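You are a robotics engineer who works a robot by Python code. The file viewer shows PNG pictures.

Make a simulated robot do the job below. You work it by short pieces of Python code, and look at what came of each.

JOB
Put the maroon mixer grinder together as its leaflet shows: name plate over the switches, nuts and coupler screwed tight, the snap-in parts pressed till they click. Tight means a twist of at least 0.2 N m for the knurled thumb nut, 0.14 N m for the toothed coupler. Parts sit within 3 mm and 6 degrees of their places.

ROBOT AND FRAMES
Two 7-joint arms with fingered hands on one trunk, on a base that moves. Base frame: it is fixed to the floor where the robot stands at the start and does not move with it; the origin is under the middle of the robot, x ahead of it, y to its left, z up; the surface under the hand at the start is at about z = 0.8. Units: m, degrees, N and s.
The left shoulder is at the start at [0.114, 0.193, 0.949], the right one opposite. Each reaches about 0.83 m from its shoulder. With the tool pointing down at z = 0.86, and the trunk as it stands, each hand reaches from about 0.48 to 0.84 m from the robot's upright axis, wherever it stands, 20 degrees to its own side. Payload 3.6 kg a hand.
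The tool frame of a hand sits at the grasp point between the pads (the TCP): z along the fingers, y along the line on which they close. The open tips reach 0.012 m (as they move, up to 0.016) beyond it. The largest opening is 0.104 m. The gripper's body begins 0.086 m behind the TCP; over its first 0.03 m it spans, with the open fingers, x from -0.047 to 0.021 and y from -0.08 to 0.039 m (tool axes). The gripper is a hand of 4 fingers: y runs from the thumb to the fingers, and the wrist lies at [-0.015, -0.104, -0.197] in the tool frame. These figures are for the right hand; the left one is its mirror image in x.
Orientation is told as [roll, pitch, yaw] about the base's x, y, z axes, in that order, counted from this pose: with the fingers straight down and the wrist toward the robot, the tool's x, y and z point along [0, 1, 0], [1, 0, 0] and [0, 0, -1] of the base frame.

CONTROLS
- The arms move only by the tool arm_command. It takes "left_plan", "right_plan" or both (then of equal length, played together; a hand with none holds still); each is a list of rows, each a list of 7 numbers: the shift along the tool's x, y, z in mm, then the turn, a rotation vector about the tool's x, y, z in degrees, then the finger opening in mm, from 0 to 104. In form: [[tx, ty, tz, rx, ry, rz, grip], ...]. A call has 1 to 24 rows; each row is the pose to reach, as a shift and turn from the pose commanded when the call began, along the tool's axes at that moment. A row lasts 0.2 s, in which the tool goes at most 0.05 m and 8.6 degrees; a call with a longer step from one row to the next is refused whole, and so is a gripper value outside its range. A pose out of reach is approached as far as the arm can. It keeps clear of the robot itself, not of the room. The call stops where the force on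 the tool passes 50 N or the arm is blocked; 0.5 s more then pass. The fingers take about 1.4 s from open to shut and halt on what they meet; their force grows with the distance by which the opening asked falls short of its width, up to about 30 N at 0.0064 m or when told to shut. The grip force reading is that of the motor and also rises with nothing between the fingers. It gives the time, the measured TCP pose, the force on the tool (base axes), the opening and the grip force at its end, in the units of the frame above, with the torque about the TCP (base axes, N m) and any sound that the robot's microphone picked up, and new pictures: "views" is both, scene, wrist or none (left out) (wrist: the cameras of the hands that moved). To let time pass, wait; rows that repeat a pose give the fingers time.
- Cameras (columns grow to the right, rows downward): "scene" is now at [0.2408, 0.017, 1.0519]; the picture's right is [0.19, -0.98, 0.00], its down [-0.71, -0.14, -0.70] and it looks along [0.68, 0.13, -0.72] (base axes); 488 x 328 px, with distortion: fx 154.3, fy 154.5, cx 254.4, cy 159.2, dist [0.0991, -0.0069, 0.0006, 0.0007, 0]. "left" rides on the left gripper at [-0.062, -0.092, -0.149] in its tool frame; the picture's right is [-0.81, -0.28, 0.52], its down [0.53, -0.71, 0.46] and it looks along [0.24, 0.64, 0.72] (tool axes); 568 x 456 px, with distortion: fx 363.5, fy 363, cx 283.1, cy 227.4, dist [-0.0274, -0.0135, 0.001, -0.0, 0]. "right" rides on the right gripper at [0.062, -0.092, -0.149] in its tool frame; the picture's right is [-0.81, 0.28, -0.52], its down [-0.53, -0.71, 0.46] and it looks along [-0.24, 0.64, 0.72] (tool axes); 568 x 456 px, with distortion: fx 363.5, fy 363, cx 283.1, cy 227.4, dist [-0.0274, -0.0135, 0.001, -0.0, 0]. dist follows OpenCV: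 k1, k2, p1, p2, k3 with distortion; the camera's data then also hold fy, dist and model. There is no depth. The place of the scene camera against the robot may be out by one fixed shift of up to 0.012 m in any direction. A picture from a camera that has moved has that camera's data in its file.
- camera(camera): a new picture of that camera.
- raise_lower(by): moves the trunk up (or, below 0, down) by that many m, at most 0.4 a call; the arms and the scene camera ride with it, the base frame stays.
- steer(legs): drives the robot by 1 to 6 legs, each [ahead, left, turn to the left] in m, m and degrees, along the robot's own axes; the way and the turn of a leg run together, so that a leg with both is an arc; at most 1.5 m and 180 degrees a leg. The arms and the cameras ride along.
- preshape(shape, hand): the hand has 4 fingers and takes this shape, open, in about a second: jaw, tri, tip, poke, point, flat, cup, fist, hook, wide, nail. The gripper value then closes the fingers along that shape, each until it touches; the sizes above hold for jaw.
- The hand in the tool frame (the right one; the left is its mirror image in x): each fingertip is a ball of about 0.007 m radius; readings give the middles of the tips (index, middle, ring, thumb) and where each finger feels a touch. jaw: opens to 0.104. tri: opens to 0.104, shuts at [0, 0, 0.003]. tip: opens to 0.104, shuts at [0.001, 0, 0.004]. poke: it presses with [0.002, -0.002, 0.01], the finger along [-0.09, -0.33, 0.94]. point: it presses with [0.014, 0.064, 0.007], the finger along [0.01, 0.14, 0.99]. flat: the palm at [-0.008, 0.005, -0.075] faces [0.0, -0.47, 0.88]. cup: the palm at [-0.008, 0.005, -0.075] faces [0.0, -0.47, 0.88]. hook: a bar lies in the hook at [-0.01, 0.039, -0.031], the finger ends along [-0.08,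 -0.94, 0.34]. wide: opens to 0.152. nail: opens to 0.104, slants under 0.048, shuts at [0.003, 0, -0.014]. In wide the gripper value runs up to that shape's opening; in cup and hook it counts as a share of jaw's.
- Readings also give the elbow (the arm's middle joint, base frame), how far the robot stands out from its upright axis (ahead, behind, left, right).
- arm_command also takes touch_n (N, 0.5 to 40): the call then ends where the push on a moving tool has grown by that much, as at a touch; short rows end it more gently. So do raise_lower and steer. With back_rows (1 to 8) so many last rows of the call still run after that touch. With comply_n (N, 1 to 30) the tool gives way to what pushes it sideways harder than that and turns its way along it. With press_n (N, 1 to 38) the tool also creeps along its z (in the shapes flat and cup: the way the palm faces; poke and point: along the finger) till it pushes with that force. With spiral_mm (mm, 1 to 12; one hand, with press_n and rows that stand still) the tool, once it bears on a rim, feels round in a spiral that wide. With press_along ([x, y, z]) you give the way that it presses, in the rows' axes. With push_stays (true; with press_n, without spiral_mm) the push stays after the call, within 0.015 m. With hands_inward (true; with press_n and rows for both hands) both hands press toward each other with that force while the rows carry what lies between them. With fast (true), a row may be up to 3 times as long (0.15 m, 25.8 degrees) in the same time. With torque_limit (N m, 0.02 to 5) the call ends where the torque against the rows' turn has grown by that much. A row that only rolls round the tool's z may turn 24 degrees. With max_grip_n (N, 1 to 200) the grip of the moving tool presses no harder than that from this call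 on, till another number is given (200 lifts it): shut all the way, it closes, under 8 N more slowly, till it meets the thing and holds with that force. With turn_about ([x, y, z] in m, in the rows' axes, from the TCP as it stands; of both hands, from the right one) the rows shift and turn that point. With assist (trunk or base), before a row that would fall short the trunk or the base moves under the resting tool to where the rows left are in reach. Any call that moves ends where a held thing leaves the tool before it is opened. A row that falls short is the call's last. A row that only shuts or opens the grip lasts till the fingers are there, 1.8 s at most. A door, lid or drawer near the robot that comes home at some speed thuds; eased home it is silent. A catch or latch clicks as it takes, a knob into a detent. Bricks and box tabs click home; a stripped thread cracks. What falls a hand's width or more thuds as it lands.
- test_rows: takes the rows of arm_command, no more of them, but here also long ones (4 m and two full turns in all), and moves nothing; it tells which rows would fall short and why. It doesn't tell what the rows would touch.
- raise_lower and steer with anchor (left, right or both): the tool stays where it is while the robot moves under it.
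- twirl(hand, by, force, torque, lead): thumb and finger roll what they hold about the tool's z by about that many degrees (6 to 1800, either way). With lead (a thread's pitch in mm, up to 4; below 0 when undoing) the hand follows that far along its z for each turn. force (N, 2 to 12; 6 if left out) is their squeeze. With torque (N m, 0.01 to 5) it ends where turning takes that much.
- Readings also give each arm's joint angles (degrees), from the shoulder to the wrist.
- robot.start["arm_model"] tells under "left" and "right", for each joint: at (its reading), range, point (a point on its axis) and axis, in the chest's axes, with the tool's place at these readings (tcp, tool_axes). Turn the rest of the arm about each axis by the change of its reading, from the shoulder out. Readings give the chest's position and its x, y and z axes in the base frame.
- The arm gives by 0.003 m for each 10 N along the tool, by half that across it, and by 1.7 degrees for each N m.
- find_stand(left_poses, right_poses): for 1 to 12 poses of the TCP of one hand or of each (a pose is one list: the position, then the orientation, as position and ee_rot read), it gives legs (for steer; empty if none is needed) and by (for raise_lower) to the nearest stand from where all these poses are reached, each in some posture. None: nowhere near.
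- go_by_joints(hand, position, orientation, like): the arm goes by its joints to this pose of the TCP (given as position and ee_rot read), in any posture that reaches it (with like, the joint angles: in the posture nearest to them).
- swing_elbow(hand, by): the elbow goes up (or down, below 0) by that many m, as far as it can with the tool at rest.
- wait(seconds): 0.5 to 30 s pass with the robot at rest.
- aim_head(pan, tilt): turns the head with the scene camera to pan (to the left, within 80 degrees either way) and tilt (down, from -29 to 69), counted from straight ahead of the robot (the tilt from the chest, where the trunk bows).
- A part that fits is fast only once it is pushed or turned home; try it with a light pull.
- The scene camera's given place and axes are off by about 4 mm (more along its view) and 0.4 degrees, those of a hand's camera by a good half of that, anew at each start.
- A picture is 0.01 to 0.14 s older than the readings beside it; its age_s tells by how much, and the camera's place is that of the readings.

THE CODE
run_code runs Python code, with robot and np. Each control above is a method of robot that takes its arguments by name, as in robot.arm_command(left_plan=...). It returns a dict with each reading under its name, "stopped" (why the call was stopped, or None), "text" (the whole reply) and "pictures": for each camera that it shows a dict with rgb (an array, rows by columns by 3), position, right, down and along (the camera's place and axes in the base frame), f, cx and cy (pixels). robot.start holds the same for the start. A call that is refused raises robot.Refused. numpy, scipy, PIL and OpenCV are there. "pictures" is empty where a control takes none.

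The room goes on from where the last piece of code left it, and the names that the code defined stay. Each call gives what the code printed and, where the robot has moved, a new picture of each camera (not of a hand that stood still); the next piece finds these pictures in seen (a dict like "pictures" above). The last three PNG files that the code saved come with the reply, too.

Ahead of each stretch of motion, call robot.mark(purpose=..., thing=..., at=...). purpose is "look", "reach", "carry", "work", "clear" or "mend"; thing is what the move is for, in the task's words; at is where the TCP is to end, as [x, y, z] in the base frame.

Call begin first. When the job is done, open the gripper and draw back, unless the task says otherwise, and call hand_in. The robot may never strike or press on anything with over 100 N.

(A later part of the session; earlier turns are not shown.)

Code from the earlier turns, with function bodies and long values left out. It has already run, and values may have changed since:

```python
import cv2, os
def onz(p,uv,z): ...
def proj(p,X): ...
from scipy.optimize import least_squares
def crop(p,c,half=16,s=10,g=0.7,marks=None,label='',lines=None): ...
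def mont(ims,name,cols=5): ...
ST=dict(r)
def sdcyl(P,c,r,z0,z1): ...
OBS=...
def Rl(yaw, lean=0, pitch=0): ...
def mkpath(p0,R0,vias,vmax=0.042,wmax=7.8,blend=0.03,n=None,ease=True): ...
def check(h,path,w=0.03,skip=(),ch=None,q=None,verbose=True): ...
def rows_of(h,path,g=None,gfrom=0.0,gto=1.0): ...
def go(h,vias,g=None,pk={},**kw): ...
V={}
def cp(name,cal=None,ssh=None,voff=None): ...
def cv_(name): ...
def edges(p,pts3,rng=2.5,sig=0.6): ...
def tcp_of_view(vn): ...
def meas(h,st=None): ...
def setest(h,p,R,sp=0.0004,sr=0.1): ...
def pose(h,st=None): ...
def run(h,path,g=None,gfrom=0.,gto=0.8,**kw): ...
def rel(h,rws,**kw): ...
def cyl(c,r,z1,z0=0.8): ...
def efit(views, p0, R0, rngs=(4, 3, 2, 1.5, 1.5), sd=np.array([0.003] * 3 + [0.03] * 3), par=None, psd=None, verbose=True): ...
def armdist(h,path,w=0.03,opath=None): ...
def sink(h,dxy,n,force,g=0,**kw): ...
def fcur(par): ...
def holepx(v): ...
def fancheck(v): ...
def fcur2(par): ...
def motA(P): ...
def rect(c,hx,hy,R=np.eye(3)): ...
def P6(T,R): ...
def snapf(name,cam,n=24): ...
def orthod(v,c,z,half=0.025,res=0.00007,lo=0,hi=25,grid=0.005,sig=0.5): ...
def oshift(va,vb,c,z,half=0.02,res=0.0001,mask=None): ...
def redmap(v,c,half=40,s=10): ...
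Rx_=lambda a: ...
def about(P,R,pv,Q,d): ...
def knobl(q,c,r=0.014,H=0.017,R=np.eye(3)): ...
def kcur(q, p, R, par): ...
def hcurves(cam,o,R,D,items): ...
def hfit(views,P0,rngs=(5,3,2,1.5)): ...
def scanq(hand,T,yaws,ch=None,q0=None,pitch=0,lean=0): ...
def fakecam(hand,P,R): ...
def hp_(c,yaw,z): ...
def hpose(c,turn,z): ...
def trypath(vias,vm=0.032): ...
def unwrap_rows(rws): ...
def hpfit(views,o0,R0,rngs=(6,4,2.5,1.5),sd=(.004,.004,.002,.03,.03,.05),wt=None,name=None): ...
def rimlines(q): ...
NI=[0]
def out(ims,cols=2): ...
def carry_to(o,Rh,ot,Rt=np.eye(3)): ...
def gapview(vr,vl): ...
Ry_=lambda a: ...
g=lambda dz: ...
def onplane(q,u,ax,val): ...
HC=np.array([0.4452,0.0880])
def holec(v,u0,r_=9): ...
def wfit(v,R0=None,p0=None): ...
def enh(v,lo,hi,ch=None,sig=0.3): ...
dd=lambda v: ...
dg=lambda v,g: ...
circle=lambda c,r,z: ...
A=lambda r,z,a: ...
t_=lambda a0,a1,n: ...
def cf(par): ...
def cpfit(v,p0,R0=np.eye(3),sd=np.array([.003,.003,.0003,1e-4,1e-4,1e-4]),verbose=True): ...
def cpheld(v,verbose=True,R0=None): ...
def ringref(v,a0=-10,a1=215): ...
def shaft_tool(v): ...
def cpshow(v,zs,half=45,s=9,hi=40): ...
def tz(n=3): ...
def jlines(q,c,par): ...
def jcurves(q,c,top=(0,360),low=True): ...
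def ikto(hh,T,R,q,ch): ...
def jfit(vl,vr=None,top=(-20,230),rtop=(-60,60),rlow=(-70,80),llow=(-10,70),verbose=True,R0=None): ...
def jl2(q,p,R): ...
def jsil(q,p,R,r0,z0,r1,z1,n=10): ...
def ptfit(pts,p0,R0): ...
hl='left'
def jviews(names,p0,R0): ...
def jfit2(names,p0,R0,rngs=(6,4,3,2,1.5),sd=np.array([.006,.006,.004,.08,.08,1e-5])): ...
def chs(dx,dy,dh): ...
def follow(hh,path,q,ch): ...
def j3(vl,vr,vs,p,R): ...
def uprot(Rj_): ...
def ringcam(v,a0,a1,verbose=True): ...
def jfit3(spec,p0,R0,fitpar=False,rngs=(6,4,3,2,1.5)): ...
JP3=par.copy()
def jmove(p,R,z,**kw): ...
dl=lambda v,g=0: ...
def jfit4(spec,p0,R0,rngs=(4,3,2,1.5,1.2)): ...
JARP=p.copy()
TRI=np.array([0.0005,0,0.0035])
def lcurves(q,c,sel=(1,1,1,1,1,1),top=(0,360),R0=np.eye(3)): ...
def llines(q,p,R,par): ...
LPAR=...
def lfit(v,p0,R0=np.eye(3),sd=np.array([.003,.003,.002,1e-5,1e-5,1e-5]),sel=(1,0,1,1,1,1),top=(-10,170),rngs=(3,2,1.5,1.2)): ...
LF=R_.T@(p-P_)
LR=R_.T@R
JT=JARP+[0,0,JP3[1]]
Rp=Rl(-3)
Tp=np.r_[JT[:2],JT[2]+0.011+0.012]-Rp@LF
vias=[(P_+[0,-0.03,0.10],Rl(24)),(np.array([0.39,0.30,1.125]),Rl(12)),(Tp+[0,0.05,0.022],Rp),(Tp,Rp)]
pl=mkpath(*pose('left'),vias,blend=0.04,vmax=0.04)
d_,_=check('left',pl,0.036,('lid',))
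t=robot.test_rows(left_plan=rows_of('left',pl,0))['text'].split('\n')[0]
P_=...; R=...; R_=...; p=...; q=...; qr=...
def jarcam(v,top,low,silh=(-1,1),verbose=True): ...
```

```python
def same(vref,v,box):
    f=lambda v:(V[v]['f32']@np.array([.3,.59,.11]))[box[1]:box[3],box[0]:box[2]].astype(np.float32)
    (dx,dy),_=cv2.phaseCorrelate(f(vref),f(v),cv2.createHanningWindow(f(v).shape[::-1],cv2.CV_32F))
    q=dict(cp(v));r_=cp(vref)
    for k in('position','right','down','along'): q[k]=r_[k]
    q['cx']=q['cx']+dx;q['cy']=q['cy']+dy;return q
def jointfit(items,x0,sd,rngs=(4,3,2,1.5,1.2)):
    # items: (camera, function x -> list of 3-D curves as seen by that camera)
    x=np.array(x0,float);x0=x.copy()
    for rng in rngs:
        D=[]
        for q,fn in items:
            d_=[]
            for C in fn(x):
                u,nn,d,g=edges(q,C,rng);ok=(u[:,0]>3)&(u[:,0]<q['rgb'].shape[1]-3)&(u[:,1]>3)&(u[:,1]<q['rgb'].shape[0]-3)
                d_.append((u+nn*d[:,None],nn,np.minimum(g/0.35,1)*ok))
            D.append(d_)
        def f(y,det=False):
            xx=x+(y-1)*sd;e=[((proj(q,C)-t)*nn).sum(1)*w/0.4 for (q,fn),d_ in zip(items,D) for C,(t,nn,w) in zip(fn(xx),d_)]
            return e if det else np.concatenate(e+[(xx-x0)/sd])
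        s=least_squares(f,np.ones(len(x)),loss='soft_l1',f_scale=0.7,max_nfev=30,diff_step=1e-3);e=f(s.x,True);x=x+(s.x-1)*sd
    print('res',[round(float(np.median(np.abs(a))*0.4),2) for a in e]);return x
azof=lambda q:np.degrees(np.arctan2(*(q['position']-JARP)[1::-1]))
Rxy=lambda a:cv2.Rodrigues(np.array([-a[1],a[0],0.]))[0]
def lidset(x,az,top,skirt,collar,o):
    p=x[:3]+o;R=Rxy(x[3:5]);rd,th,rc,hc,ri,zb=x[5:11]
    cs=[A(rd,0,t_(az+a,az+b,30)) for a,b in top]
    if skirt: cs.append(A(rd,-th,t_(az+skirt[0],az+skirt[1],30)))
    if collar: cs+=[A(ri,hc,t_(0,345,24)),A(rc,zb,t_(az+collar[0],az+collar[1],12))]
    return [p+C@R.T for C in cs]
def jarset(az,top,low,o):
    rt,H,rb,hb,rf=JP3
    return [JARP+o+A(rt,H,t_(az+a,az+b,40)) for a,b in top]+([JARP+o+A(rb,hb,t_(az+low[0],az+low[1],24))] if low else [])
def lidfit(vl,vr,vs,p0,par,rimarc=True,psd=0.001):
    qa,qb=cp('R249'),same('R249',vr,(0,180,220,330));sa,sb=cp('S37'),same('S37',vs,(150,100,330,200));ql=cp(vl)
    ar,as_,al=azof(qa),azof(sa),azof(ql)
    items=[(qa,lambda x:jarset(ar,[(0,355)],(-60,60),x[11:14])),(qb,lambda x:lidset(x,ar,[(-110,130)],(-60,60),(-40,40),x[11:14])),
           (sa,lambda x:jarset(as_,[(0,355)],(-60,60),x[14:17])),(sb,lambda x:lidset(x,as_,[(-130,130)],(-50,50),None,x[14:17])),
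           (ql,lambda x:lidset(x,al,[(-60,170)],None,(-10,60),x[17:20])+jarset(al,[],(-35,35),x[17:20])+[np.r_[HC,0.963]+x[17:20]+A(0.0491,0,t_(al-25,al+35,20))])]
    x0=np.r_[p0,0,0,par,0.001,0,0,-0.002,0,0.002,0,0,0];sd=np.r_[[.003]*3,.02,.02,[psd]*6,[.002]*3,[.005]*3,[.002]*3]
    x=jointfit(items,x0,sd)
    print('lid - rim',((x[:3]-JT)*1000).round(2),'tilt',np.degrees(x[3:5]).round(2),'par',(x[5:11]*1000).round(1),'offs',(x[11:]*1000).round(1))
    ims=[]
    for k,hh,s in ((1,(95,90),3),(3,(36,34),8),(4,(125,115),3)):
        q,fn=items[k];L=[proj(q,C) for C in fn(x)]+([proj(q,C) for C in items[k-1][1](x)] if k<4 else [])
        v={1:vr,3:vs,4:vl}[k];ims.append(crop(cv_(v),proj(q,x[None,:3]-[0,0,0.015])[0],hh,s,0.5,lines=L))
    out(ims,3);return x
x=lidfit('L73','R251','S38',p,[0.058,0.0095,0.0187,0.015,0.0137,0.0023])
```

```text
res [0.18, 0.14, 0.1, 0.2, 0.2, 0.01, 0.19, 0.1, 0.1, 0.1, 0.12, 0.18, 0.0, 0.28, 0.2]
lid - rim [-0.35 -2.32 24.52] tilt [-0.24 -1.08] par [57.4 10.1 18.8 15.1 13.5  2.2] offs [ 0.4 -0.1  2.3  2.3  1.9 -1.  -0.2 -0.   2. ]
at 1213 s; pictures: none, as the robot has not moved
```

```python
def out(ims,cols=2):
    NI[0]+=1;w=max(i.shape[1] for i in ims)*cols;hh=max(i.shape[0] for i in ims)*int(np.ceil(len(ims)/cols));k=min(1,1880/w,1800/hh)
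    if k<1: ims=[cv2.resize(i,None,fx=k,fy=k,interpolation=cv2.INTER_AREA) for i in ims]
    mont(ims,'v%d.png'%NI[0],cols)
LPAR=x[5:11].copy()
P_,R_=pose('left');Q=uprot(Rxy(x[3:5]));pl_=P_+R_@LF
d=JT+[0,0,0.0132]-x[:3]
r=go(hl,[(pl_+d+Q@(P_-pl_),Q@R_)],0,pk=dict(vmax=0.005))
snapf('L74','left',8);snapf('R252','right',8);snapf('S39','scene',12)
x=lidfit('L74','R252','S39',JT+[0,0,0.0132],LPAR,psd=0.0002)
```

```text
t 1213.9 left [0.442, 0.0894, 1.1015] [-1.0, 0.0, -2.8] F [0.6, 0.7, -1.5] T [0.01, 0.0, 0.0] w 0.0326 gf 11.7 q [130, 48, -76, 95, 74, -83, 44] el [0.14 0.3  1.19]
  >> left_touch: [[-0.0061, 0.0196, 0.0045], [0.0079, 0.0198, 0.0026], -, [0.0003, -0.0158, 0.0019]]
   est [0.442  0.0884 1.1027] [-1.08  0.04 -2.82]
res [0.19, 0.14, 0.1, 0.14, 0.12, 0.05, 0.17, 0.1, 0.16, 0.11, 0.11, 0.1, 0.11, 0.28, 0.11]
lid - rim [-0.55  1.14 11.6 ] tilt [-0.1  0. ] par [57.4  9.8 18.8 15.1 13.5  2.3] offs [ 0.3 -0.1  2.2  1.9  2.  -0.9  0.2 -0.4  3.1]
at 1214 s; pictures: scene, left, v77.png
```

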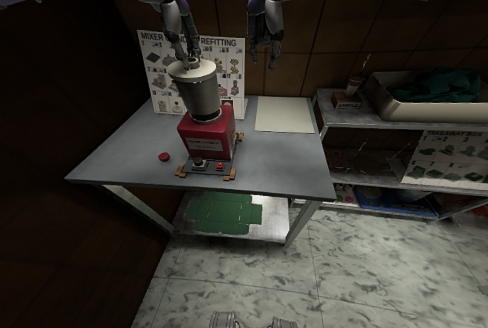

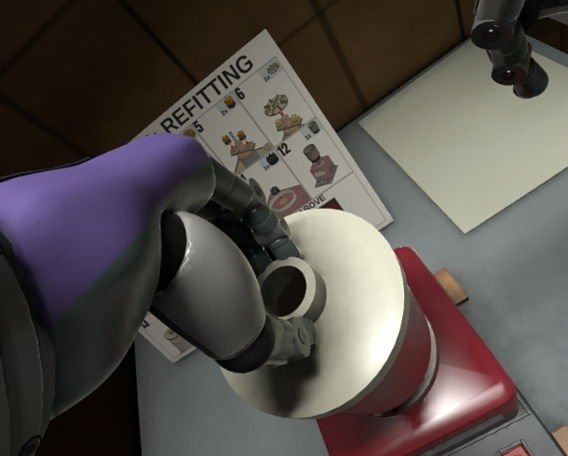

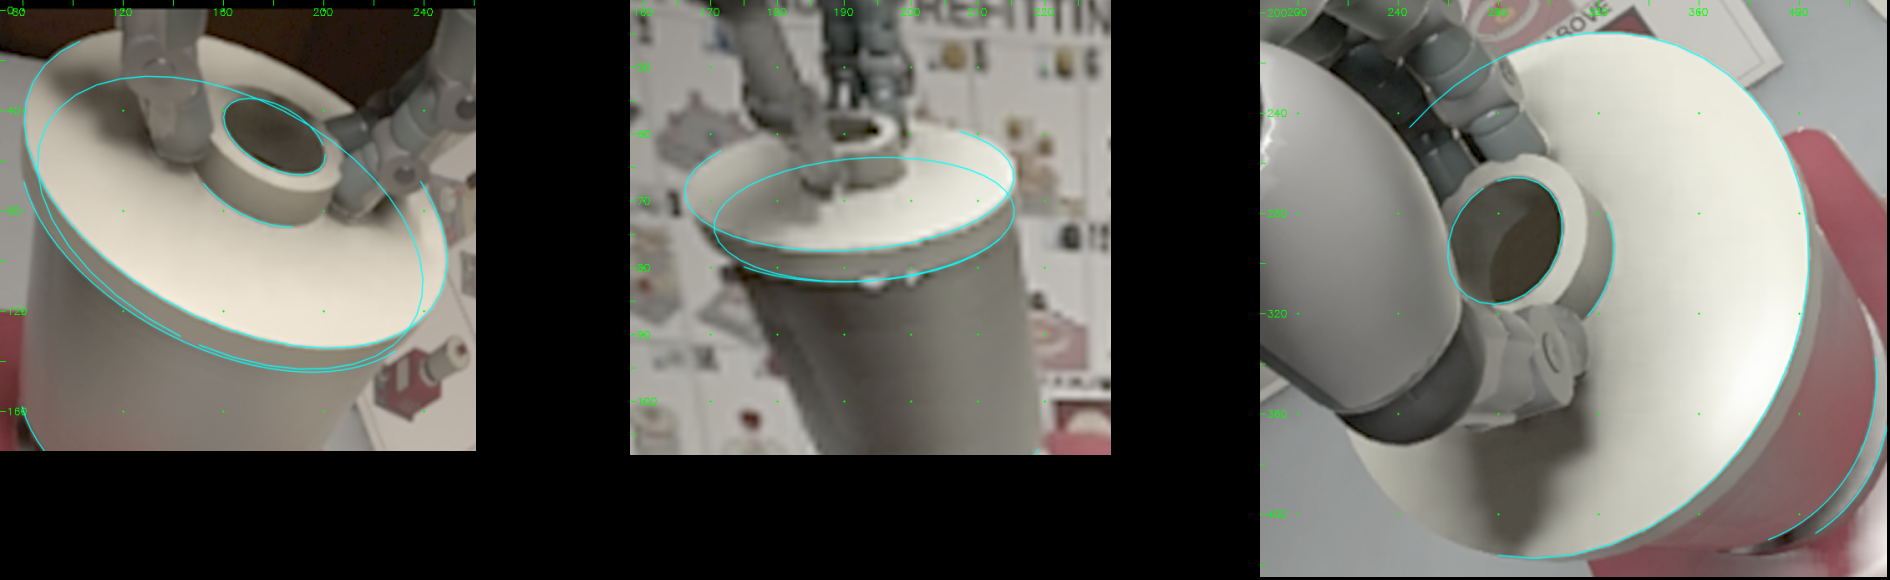

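```python
P_,R_=pose('left');p_prev=x[:3].copy();z0=ST['left_position'][2]
dl=lambda v,g=0:np.r_[R_.T@np.array(v,float),0,0,0,g]
r=rel(hl,[dl([0.5,-0.8,-z]) for z in (0,1,2,3,4.5,6,7.5,9,10.5,12)],touch_n=3);print(r['left_fingertips'])
snapf('L75','left',8);snapf('R253','right',8);snapf('S40','scene',12)
x=lidfit('L75','R253','S40',np.r_[JT[:2],p_prev[2]+ST['left_position'][2]-z0],LPAR,psd=0.0002)
```

```text
STOP: stopped in row 10 (left hand): the force on the tool changed by as much as was asked; the commanded pose now lies on the row's line, as far along as the tool got
t 1216.4 left [0.4423, 0.0875, 1.0931] [-1.1, 0.0, -2.8] F [1.2, 0.5, 0.9] T [0.02, -0.02, 0.03] w 0.033 gf 12.0 q [129, 48, -76, 96, 73, -82, 44] el [0.14 0.3  1.19]
  >> left_touch: [[-0.007, 0.0183, 0.0031], [0.0091, 0.0203, 0.0029], -, [0.0011, -0.0167, 0.0023]]
   est [0.4423 0.0879 1.0931] [-1.06  0.01 -2.81]
[[-0.0076, 0.0229, 0.0033], [0.0091, 0.0238, 0.0028], [0.024, -0.0032, -0.0666], [-0.0004, -0.0199, 0.0024]]
res [0.1, 0.14, 0.12, 0.14, 0.12, 0.0, 0.17, 0.1, 0.18, 0.1, 0.11, 0.08, 0.05, 0.33, 0.17]
lid - rim [-0.    0.4   3.47] tilt [-0.34 -0.08] par [57.4  9.8 18.8 15.2 13.5  2.3] offs [ 0.4 -0.   2.1  1.6  1.6 -0.6  0.2  0.1  2. ]
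at 1216 s; pictures: scene, left, v78.png
```

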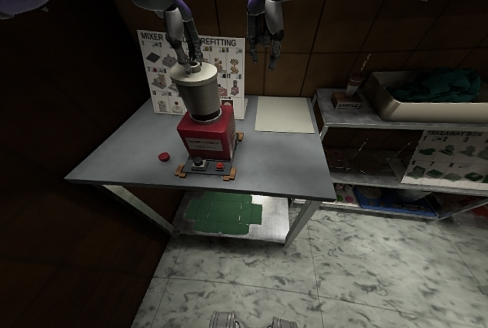

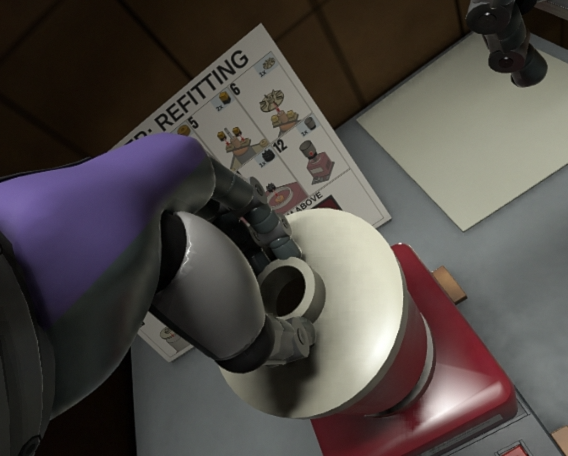

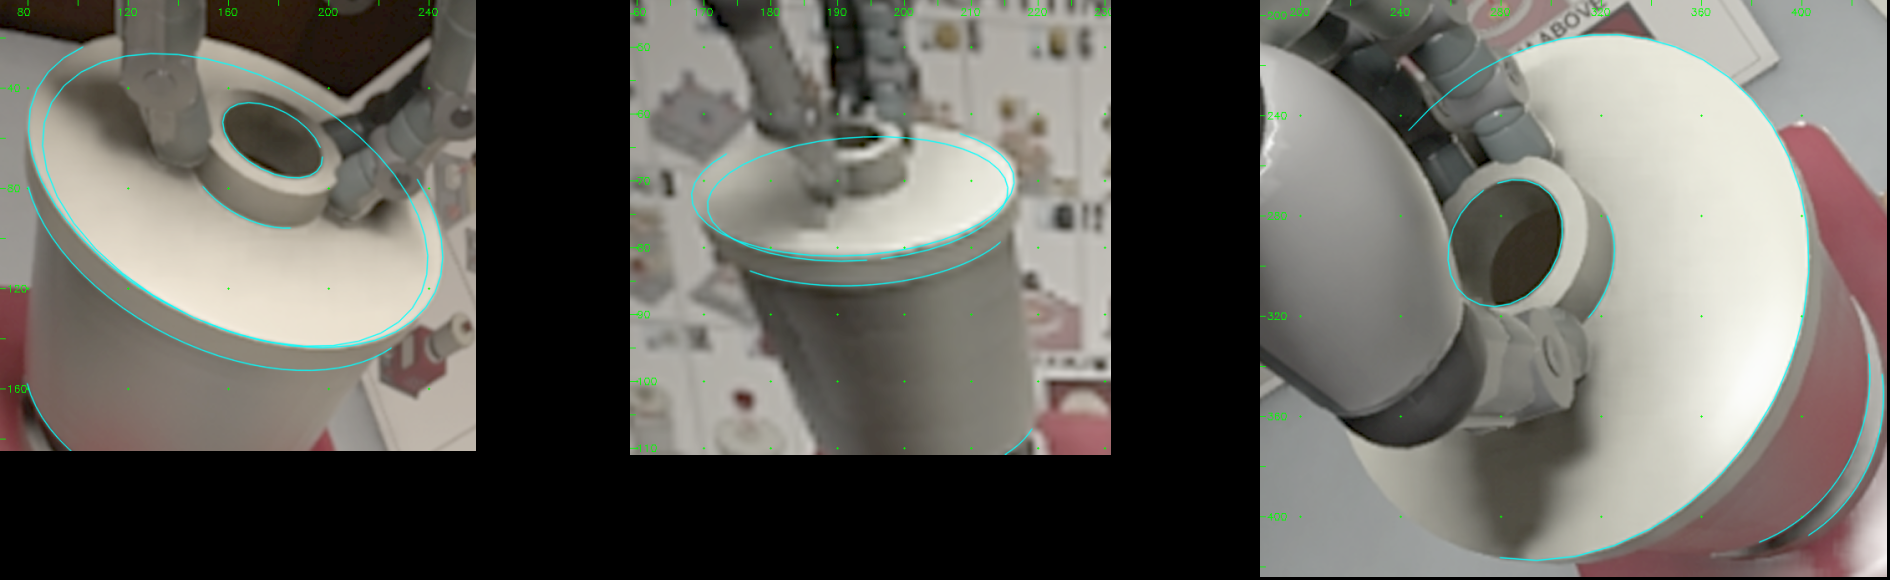

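```python
robot.mark(purpose='work',thing='lid',at=[0.4423,0.0878,1.091])
r=sink(hl,(0.2,0),9,20,max_grip_n=14)
print([l for l in r['text'].split('\n') if not l.startswith(('left','right','chest','trunk','robot','stands','head'))])
snapf('L76','left',8);snapf('R254','right',8);snapf('S41','scene',12)
x=lidfit('L76','R254','S41',x[:3]-[0,0,0.0005],LPAR,psd=0.0002)
```

```text
t 1218.4 left [0.4415, 0.0874, 1.0915] [-1.3, -0.7, -2.9] F [0.3, 0.0, 20.1] T [0.0, 0.15, -0.01] w 0.0319 gf 14.2 q [128, 49, -76, 96, 72, -82, 44] el [0.14 0.3  1.19]
  >> left_touch: [[-0.0074, 0.0198, 0.0052], [0.0103, 0.0209, 0.005], -, [-0.0008, -0.0182, 0.0074]]
  >> heard: snap
   est [0.4415 0.0874 1.0915] [-1.3 -0.7 -2.9]
[-0.0088, 0.0239, 0.0042] [0.0001, -0.0193, 0.0022]
['time_s: 1218.4', 'heard: snap']
res [0.14, 0.26, 0.09, 0.11, 0.15, 0.1, 0.16, 0.16, 0.15, 0.12, 0.11, 0.06, 0.09, 0.39, 0.13]
lid - rim [0.46 0.16 2.31] tilt [-0.25  0.09] par [57.5  9.9 18.9 15.4 13.6  2.4] offs [ 1.5  1.1  0.1  1.9  1.8 -1.1 -0.1  0.6  1.1]
at 1218 s; pictures: scene, v79.png
```

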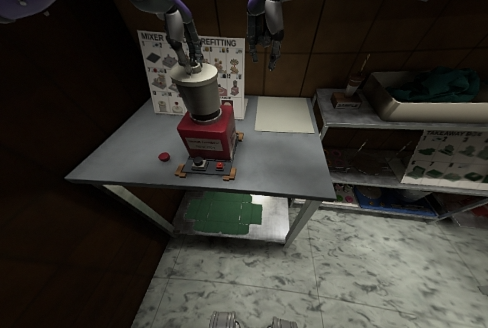

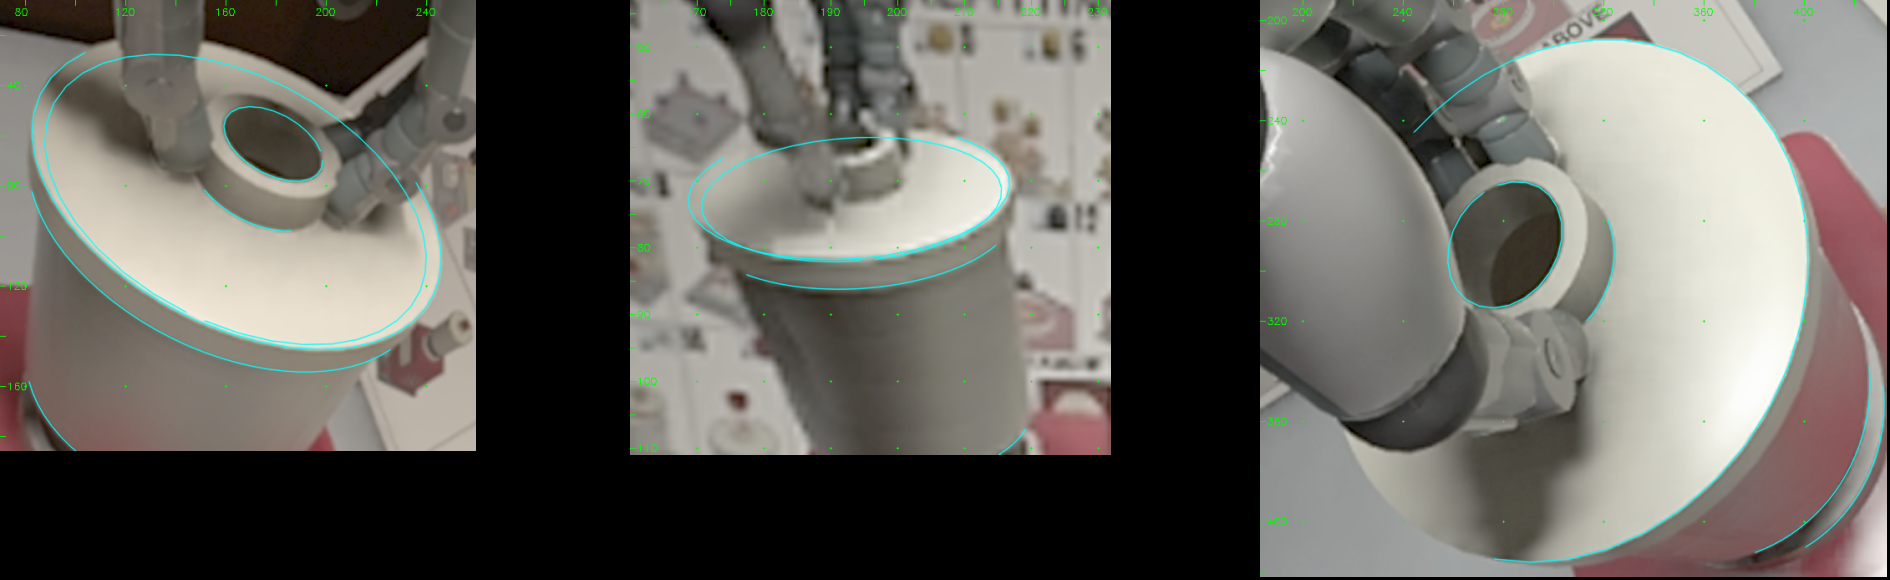

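```python
def lowfit(v):
    q=cp(v);az=azof(q);rt,H,rb,hb,rf=JP3
    fn=lambda x:[JARP+x[:3]+[0,0,x[3]]+A(rb,hb,t_(az-60,az+60,40)),np.r_[HC,0.963]+x[:3]+A(0.0491,0,t_(az-60,az+60,40)),np.r_[HC,0.963]+x[:3]+A(0.044,0,t_(az-40,az+40,30))]
    x=jointfit([(q,fn)],[0.001,0,0.001,0],np.array([.002,.002,.002,.003]),rngs=(2,1.5,1.2));print(v,'jar dz vs ring %.2f'%(x[3]*1000),(x[:3]*1000).round(2))
for v in ('R249','R251','R253','R254'): lowfit(v)
out([crop(cv_(v),(135,190),(65,40),7,0.5,label=v) for v in ('R253','R254')],2)
```

```text
res [0.08, 0.23, 0.25]
R249 jar dz vs ring -0.42 [-0.18 -2.48  6.18]
res [0.11, 0.29, 0.23]
R251 jar dz vs ring -0.36 [ 0.42 -2.01  4.91]
res [0.09, 0.27, 0.23]
R253 jar dz vs ring -0.42 [ 0.15 -2.48  5.84]
res [0.08, 0.28, 0.21]
R254 jar dz vs ring -0.40 [ 1.36 -1.82  4.39]
at 1218 s; pictures: v80.png
```

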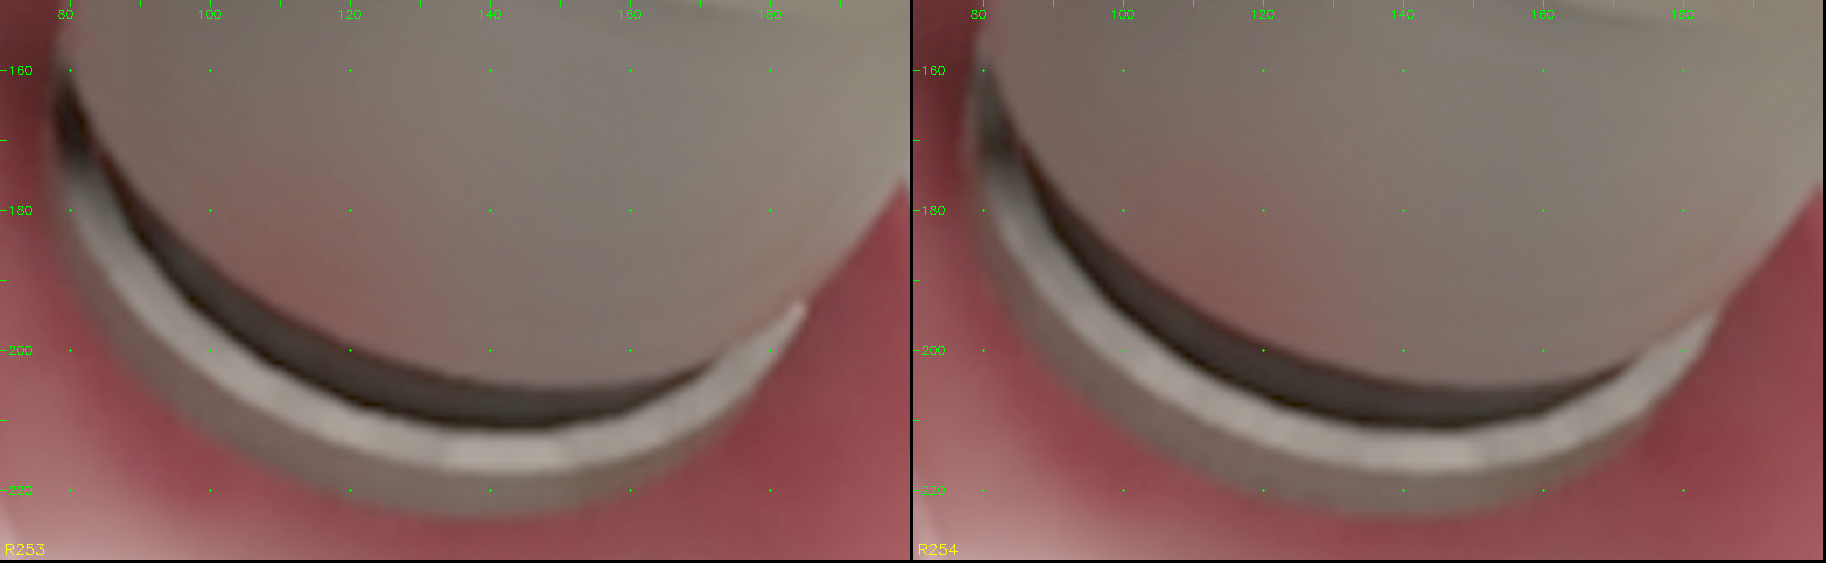

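```python
LIDP=x[:3].copy()
KP=np.array([0.365,0.265,0.815])
ims=[]
vs=['R23','R132','R202','R118','R245','R249','L45','L47','S29']
for v in vs:
    q=cp(v);u=proj(q,KP[None])[0];D=np.linalg.norm(q['position']-KP);hh=int(max(14,q['f']*0.035/D*1.1))
    ims.append(cv2.resize(crop(cv_(v),u,hh,max(4,300//hh),0.5,label=v,lines=[proj(q,circle(KP,0.018,0.82)),proj(q,circle(KP,0.012,0.802))]),(560,560)))
out(ims,3)
```

```text
at 1218 s; pictures: v81.png
```

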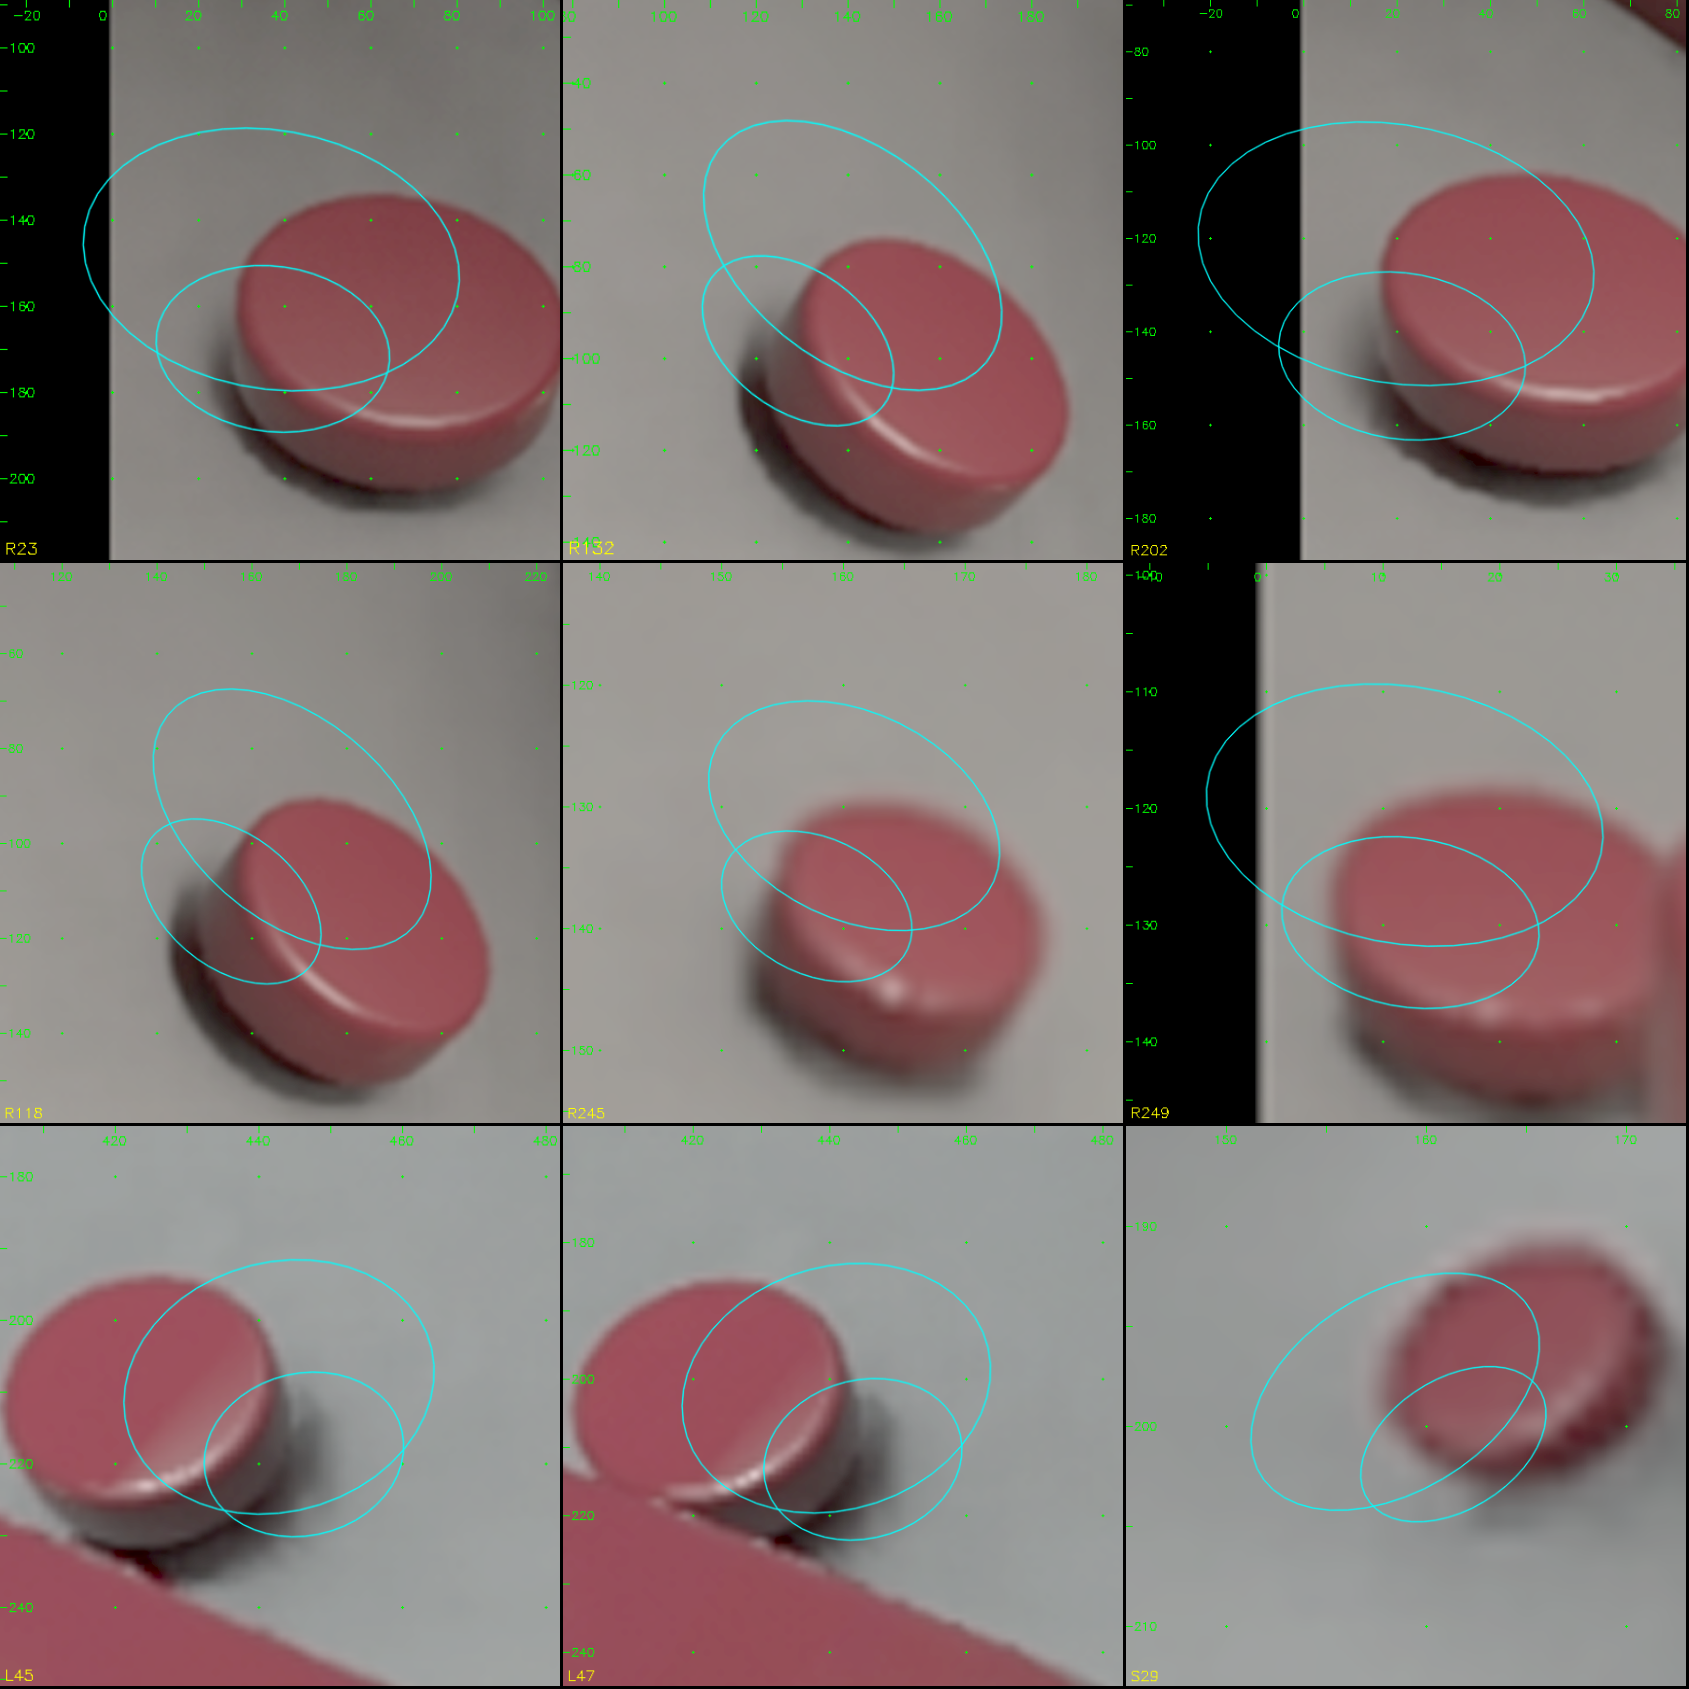

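```python
a=onz(cp('R132'),np.array([159.,101.]),0.82);b=onz(cp('L45'),np.array([423.,210.]),0.82);print(a,b,onz(cp('R23'),np.array([67.,160.]),0.82))
K0=np.r_[(a[:2]+b[:2])/2,0.82]
def kset(x,az,o=0,top=(100,260),low=(-70,70)):
    p=x[:3]+o;R=Rxy(x[3:5]);rk,hk=x[5:7]
    return [p+C@R.T for C in (A(rk,-0.0007,t_(az+top[0],az+top[1],30)),A(rk,-hk,t_(az+low[0],az+low[1],24)))]
az2=lambda q,c:np.degrees(np.arctan2(*(q['position']-c)[1::-1]))
vs=['R23','R132','R202','R118','L45','R245']
items=[(cp(v),(lambda x,az=az2(cp(v),K0):kset(x,az))) for v in vs]
xk=jointfit(items,np.r_[K0,0,0,0.016,0.011],np.r_[[.004]*3,1e-4,1e-4,.002,.003],rngs=(5,4,3,2,1.5));print((xk*1000).round(2))
ims=[]
for v,(q,fn) in zip(vs,items):
    u=proj(q,xk[None,:3]-[0,0,0.005])[0];D=np.linalg.norm(q['position']-KP);hh=int(max(14,q['f']*0.03/D*1.1))
    ims.append(cv2.resize(crop(cv_(v),u,hh,max(4,300//hh),0.4,label=v,lines=[proj(q,C) for C in fn(xk)]+[proj(q,circle(xk,0.013,0.802))]),(560,560)))
out(ims,3)
```

```text
[0.3723 0.252  0.82  ] [0.3721 0.2501 0.82  ] [0.3718 0.2538 0.82  ]
res [0.71, 0.62, 0.46, 0.39, 0.0, 0.0, 0.16, 0.22, 0.58, 0.38, 0.83, 0.0]
[371.65 251.26 822.63  -0.     0.    16.59  11.67]
at 1218 s; pictures: v82.png
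```

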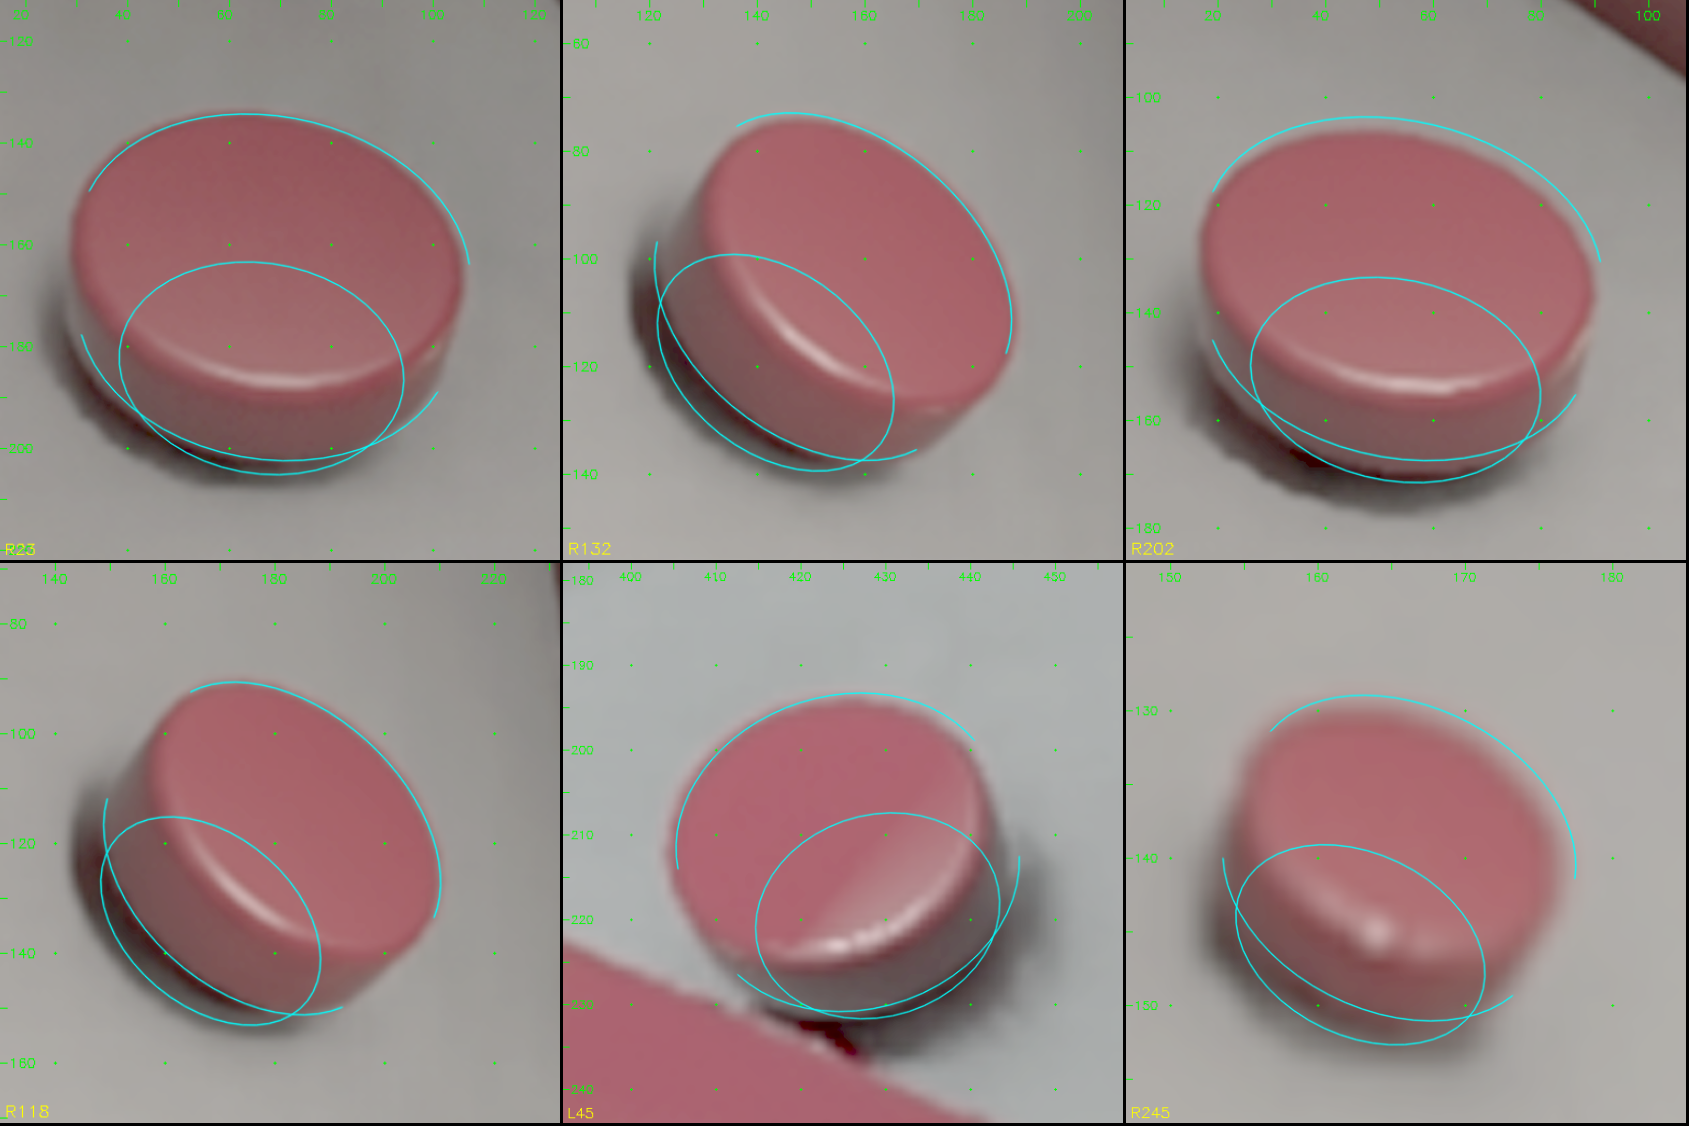

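```python
KC=xk[:3].copy()
OBS['cap']=cyl(KC[:2],0.017,0.823);OBS['lid']=lambda P:np.minimum(sdcyl(P,HC,.058,1.067,1.081),sdcyl(P,HC,.019,1.07,1.095))
P_,R_=pose('left')
dl=lambda v,g=0:np.r_[R_.T@np.array(v,float),0,0,0,g]
robot.mark(purpose='clear',thing='lid',at=[0.442,0.088,1.125])
r=rel(hl,[dl([0,0,3]),dl([0,0,5.5]),dl([0,0,5.5],48),dl([0,0,10],50),dl([0,0,22],50),dl([0,0,38],50)],max_grip_n=200)
setest('left',*meas('left'),0.001,0.2)
Rk=Rl(5);Tk=np.r_[KC[:2],KC[2]-0.0047]-Rk@TRI
P_,R_=pose('left')
vias=[(np.array([0.40,0.21,1.125]),Rl(1)),(Tk+[0,0,0.17],Rk),(Tk+[0,0,0.035],Rk)]
pl=mkpath(P_,R_,vias,blend=0.05)
d_,_=check('left',pl,0.05,('cap',));print(min(armdist('left',pl,0.05)))
t=robot.test_rows(left_plan=rows_of('left',pl,48))['text'].split('\n')[0];print(t)
if t.startswith('every row') and d_>0.015:
    robot.mark(purpose='reach',thing='maroon cap',at=Tk.tolist())
    r=run(hl,pl,48);print(r['left_fingertips'])
    q=snapf('L77','left',8);qr=snapf('R255','right',12);qs=snapf('S42','scene',12)
    def kfit(v,p0,par,tsd=1e-4,zsd=0.0006,top=(100,260),low=(-70,70),rngs=(3,2,1.5,1.2),show_=True):
        q=cp(v);fn=lambda x:kset(x,az2(q,p0),top=top,low=low)
        x=jointfit([(q,fn)],np.r_[p0,0,0,par],np.r_[.003,.003,zsd,tsd,tsd,.0002,.0003],rngs=rngs);P_,R_=tcp_of_view(v)
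        print((x[:3]*1000).round(2),'top in tool',(R_.T@(x[:3]-P_)*1000).round(2),'tilt',np.degrees(x[3:5]).round(1),(x[5:]*1000).round(2))
        if show_: out([crop(cv_(v),proj(q,x[None,:3])[0],70,6,0.45,lines=[proj(q,C) for C in fn(x)])],1)
        return x
    xk2=kfit('L77',KC,[0.0164,0.0117],top=(90,230),low=(-30,70))
```

```text
t 1220.9 left [0.4408, 0.0874, 1.116] [-1.0, -0.1, -2.9] F [-0.3, 0.2, 0.3] T [0.02, 0.02, -0.01] w 0.043 gf 0.0 q [131, 47, -75, 94, 74, -85, 43] el [0.14 0.29 1.2 ]
   !! pose off from the expected by [ -0.5  -0.7 -13.3]
   est [0.4408 0.0874 1.1162] [-1.2  -0.54 -2.89]
check left 12 rows; unreach [] clear [(0.013, 'lid', 'row0', 's0'), (0.031, 'jar', 'row0', 's12'), (0.041, 'table', 'row11', 's12')] q [103.  77. -88. 108.  54. -50.  50.]
(np.float64(0.119), 11, 11)
every row is in reach
at 1221 s; pictures: scene, left
```

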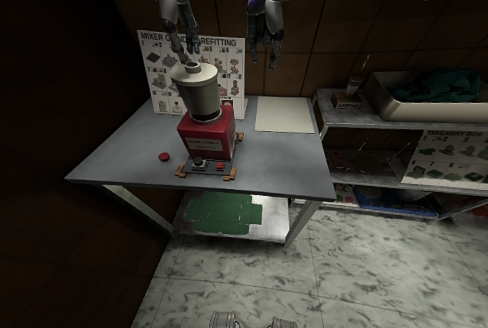

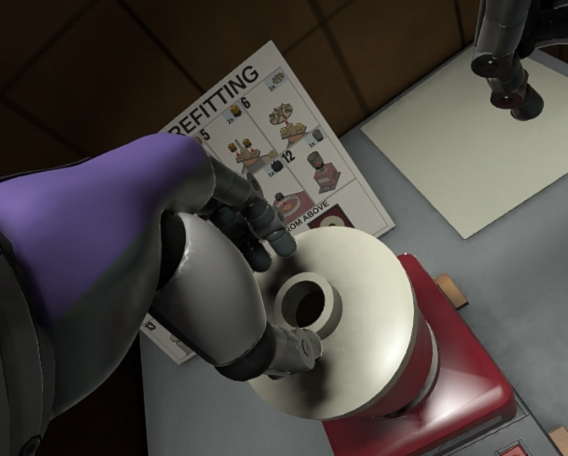

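```python
snapf('L77','left',8)
vias=[(P_+[-0.005,0.03,0.015],R_),(np.array([0.40,0.21,1.125]),Rl(1)),(Tk+[0,0,0.17],Rk),(Tk+[0,0,0.035],Rk)]
pl=mkpath(P_,R_,vias,blend=0.04)
d_,_=check('left',pl,0.05,('cap',))
def kfit(v,p0,par,tsd=1e-4,zsd=0.0006,top=(100,260),low=(-70,70),rngs=(3,2,1.5,1.2),show_=True):
    q=cp(v);fn=lambda x:kset(x,az2(q,p0),top=top,low=low)
    x=jointfit([(q,fn)],np.r_[p0,0,0,par],np.r_[.003,.003,zsd,tsd,tsd,.0002,.0003],rngs=rngs);P_,R_=tcp_of_view(v)
    print((x[:3]*1000).round(2),'top in tool',(R_.T@(x[:3]-P_)*1000).round(2),'tilt',np.degrees(x[3:5]).round(1),(x[5:]*1000).round(2))
    if show_: out([crop(cv_(v),proj(q,x[None,:3])[0],70,6,0.45,lines=[proj(q,C) for C in fn(x)])],1)
    return x
if d_>0.012:
    robot.mark(purpose='reach',thing='maroon cap',at=Tk.tolist())
    r=run(hl,pl,48);print(r['left_fingertips'])
    q=snapf('L78','left',8);qr=snapf('R255','right',12);qs=snapf('S42','scene',12)
    xk2=kfit('L78',KC,[0.0164,0.0117],top=(90,230),low=(-30,70))
```

```text
check left 12 rows; unreach [] clear [(0.019, 'lid', 'row0', 's0'), (0.037, 'jar', 'row0', 's12'), (0.041, 'table', 'row11', 's12')] q [103.  77. -88. 108.  54. -50.  50.]
t 1223.8 left [0.3713, 0.2498, 0.8575] [-0.1, 0.0, 4.9] F [-0.3, 0.4, -0.2] T [0.0, 0.01, 0.04] w 0.0483 gf 0.1 q [102, 76, -86, 108, 54, -51, 49] el [0.01 0.38 1.12]
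   est [0.3714 0.2501 0.8571] [-0.06  0.    4.94]
[[-0.0092, 0.0316, 0.0046], [0.0094, 0.031, 0.0047], [0.0253, -0.0075, -0.0553], [0.0004, -0.0326, 0.0025]]
res [0.1, 0.11]
[371.35 252.24 822.75] top in tool [ 1.7  -0.35 34.44] tilt [-0.  0.] [16.54 11.86]
at 1224 s; pictures: scene, left, v83.png
```

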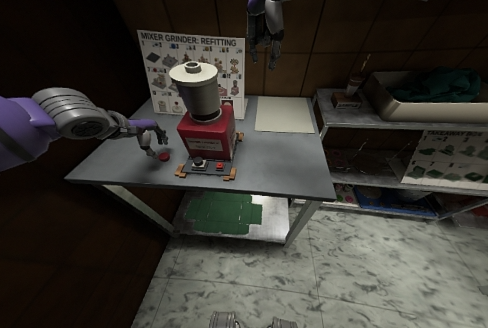

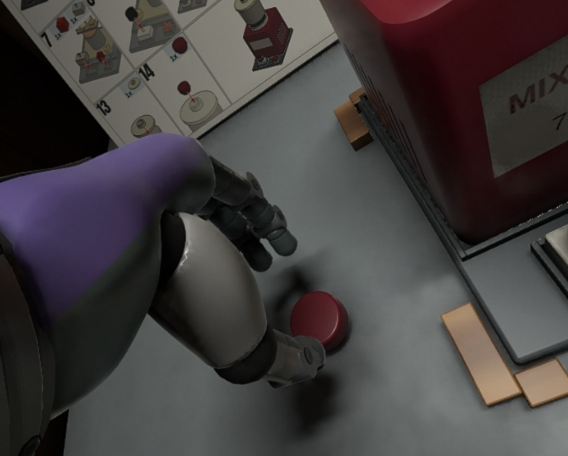

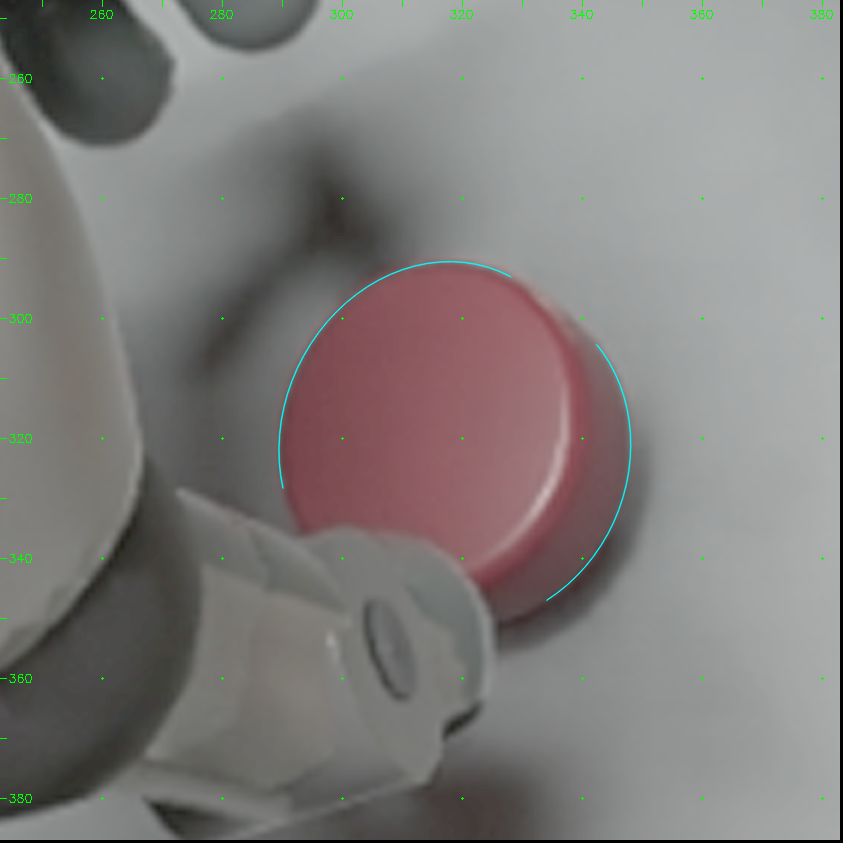

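```python
r=rel(hl,[[0.5,-1.5,6,0,0,0,48],[1.0,-3,15,0,0,0,47],[1.2,-3.2,24,0,0,0,46],[1.2,-3.2,30,0,0,0,46],[1.2,-3.2,33.8,0,0,0,45],[1.2,-3.2,35.5,0,0,0,45]])
q=snapf('L79','left',8)
xk2=kfit('L79',xk2[:3],[0.0165,0.0118],top=(90,230),low=(-30,70))
```

```text
t 1225.4 left [0.3691, 0.2529, 0.8225] [-0.1, 0.0, 5.0] F [0.5, -0.4, -0.1] T [-0.02, 0.0, 0.01] w 0.0451 gf 0.1 q [103, 76, -92, 106, 50, -46, 53] el [0.02 0.38 1.11]
   est [0.3687 0.2519 0.8219] [-0.07  0.    4.96]
res [0.06, 0.18]
[371.49 251.65 822.86] top in tool [-0.75  2.68 -0.76] tilt [-0.  0.] [16.63 11.88]
at 1225 s; pictures: scene, left, v84.png
```

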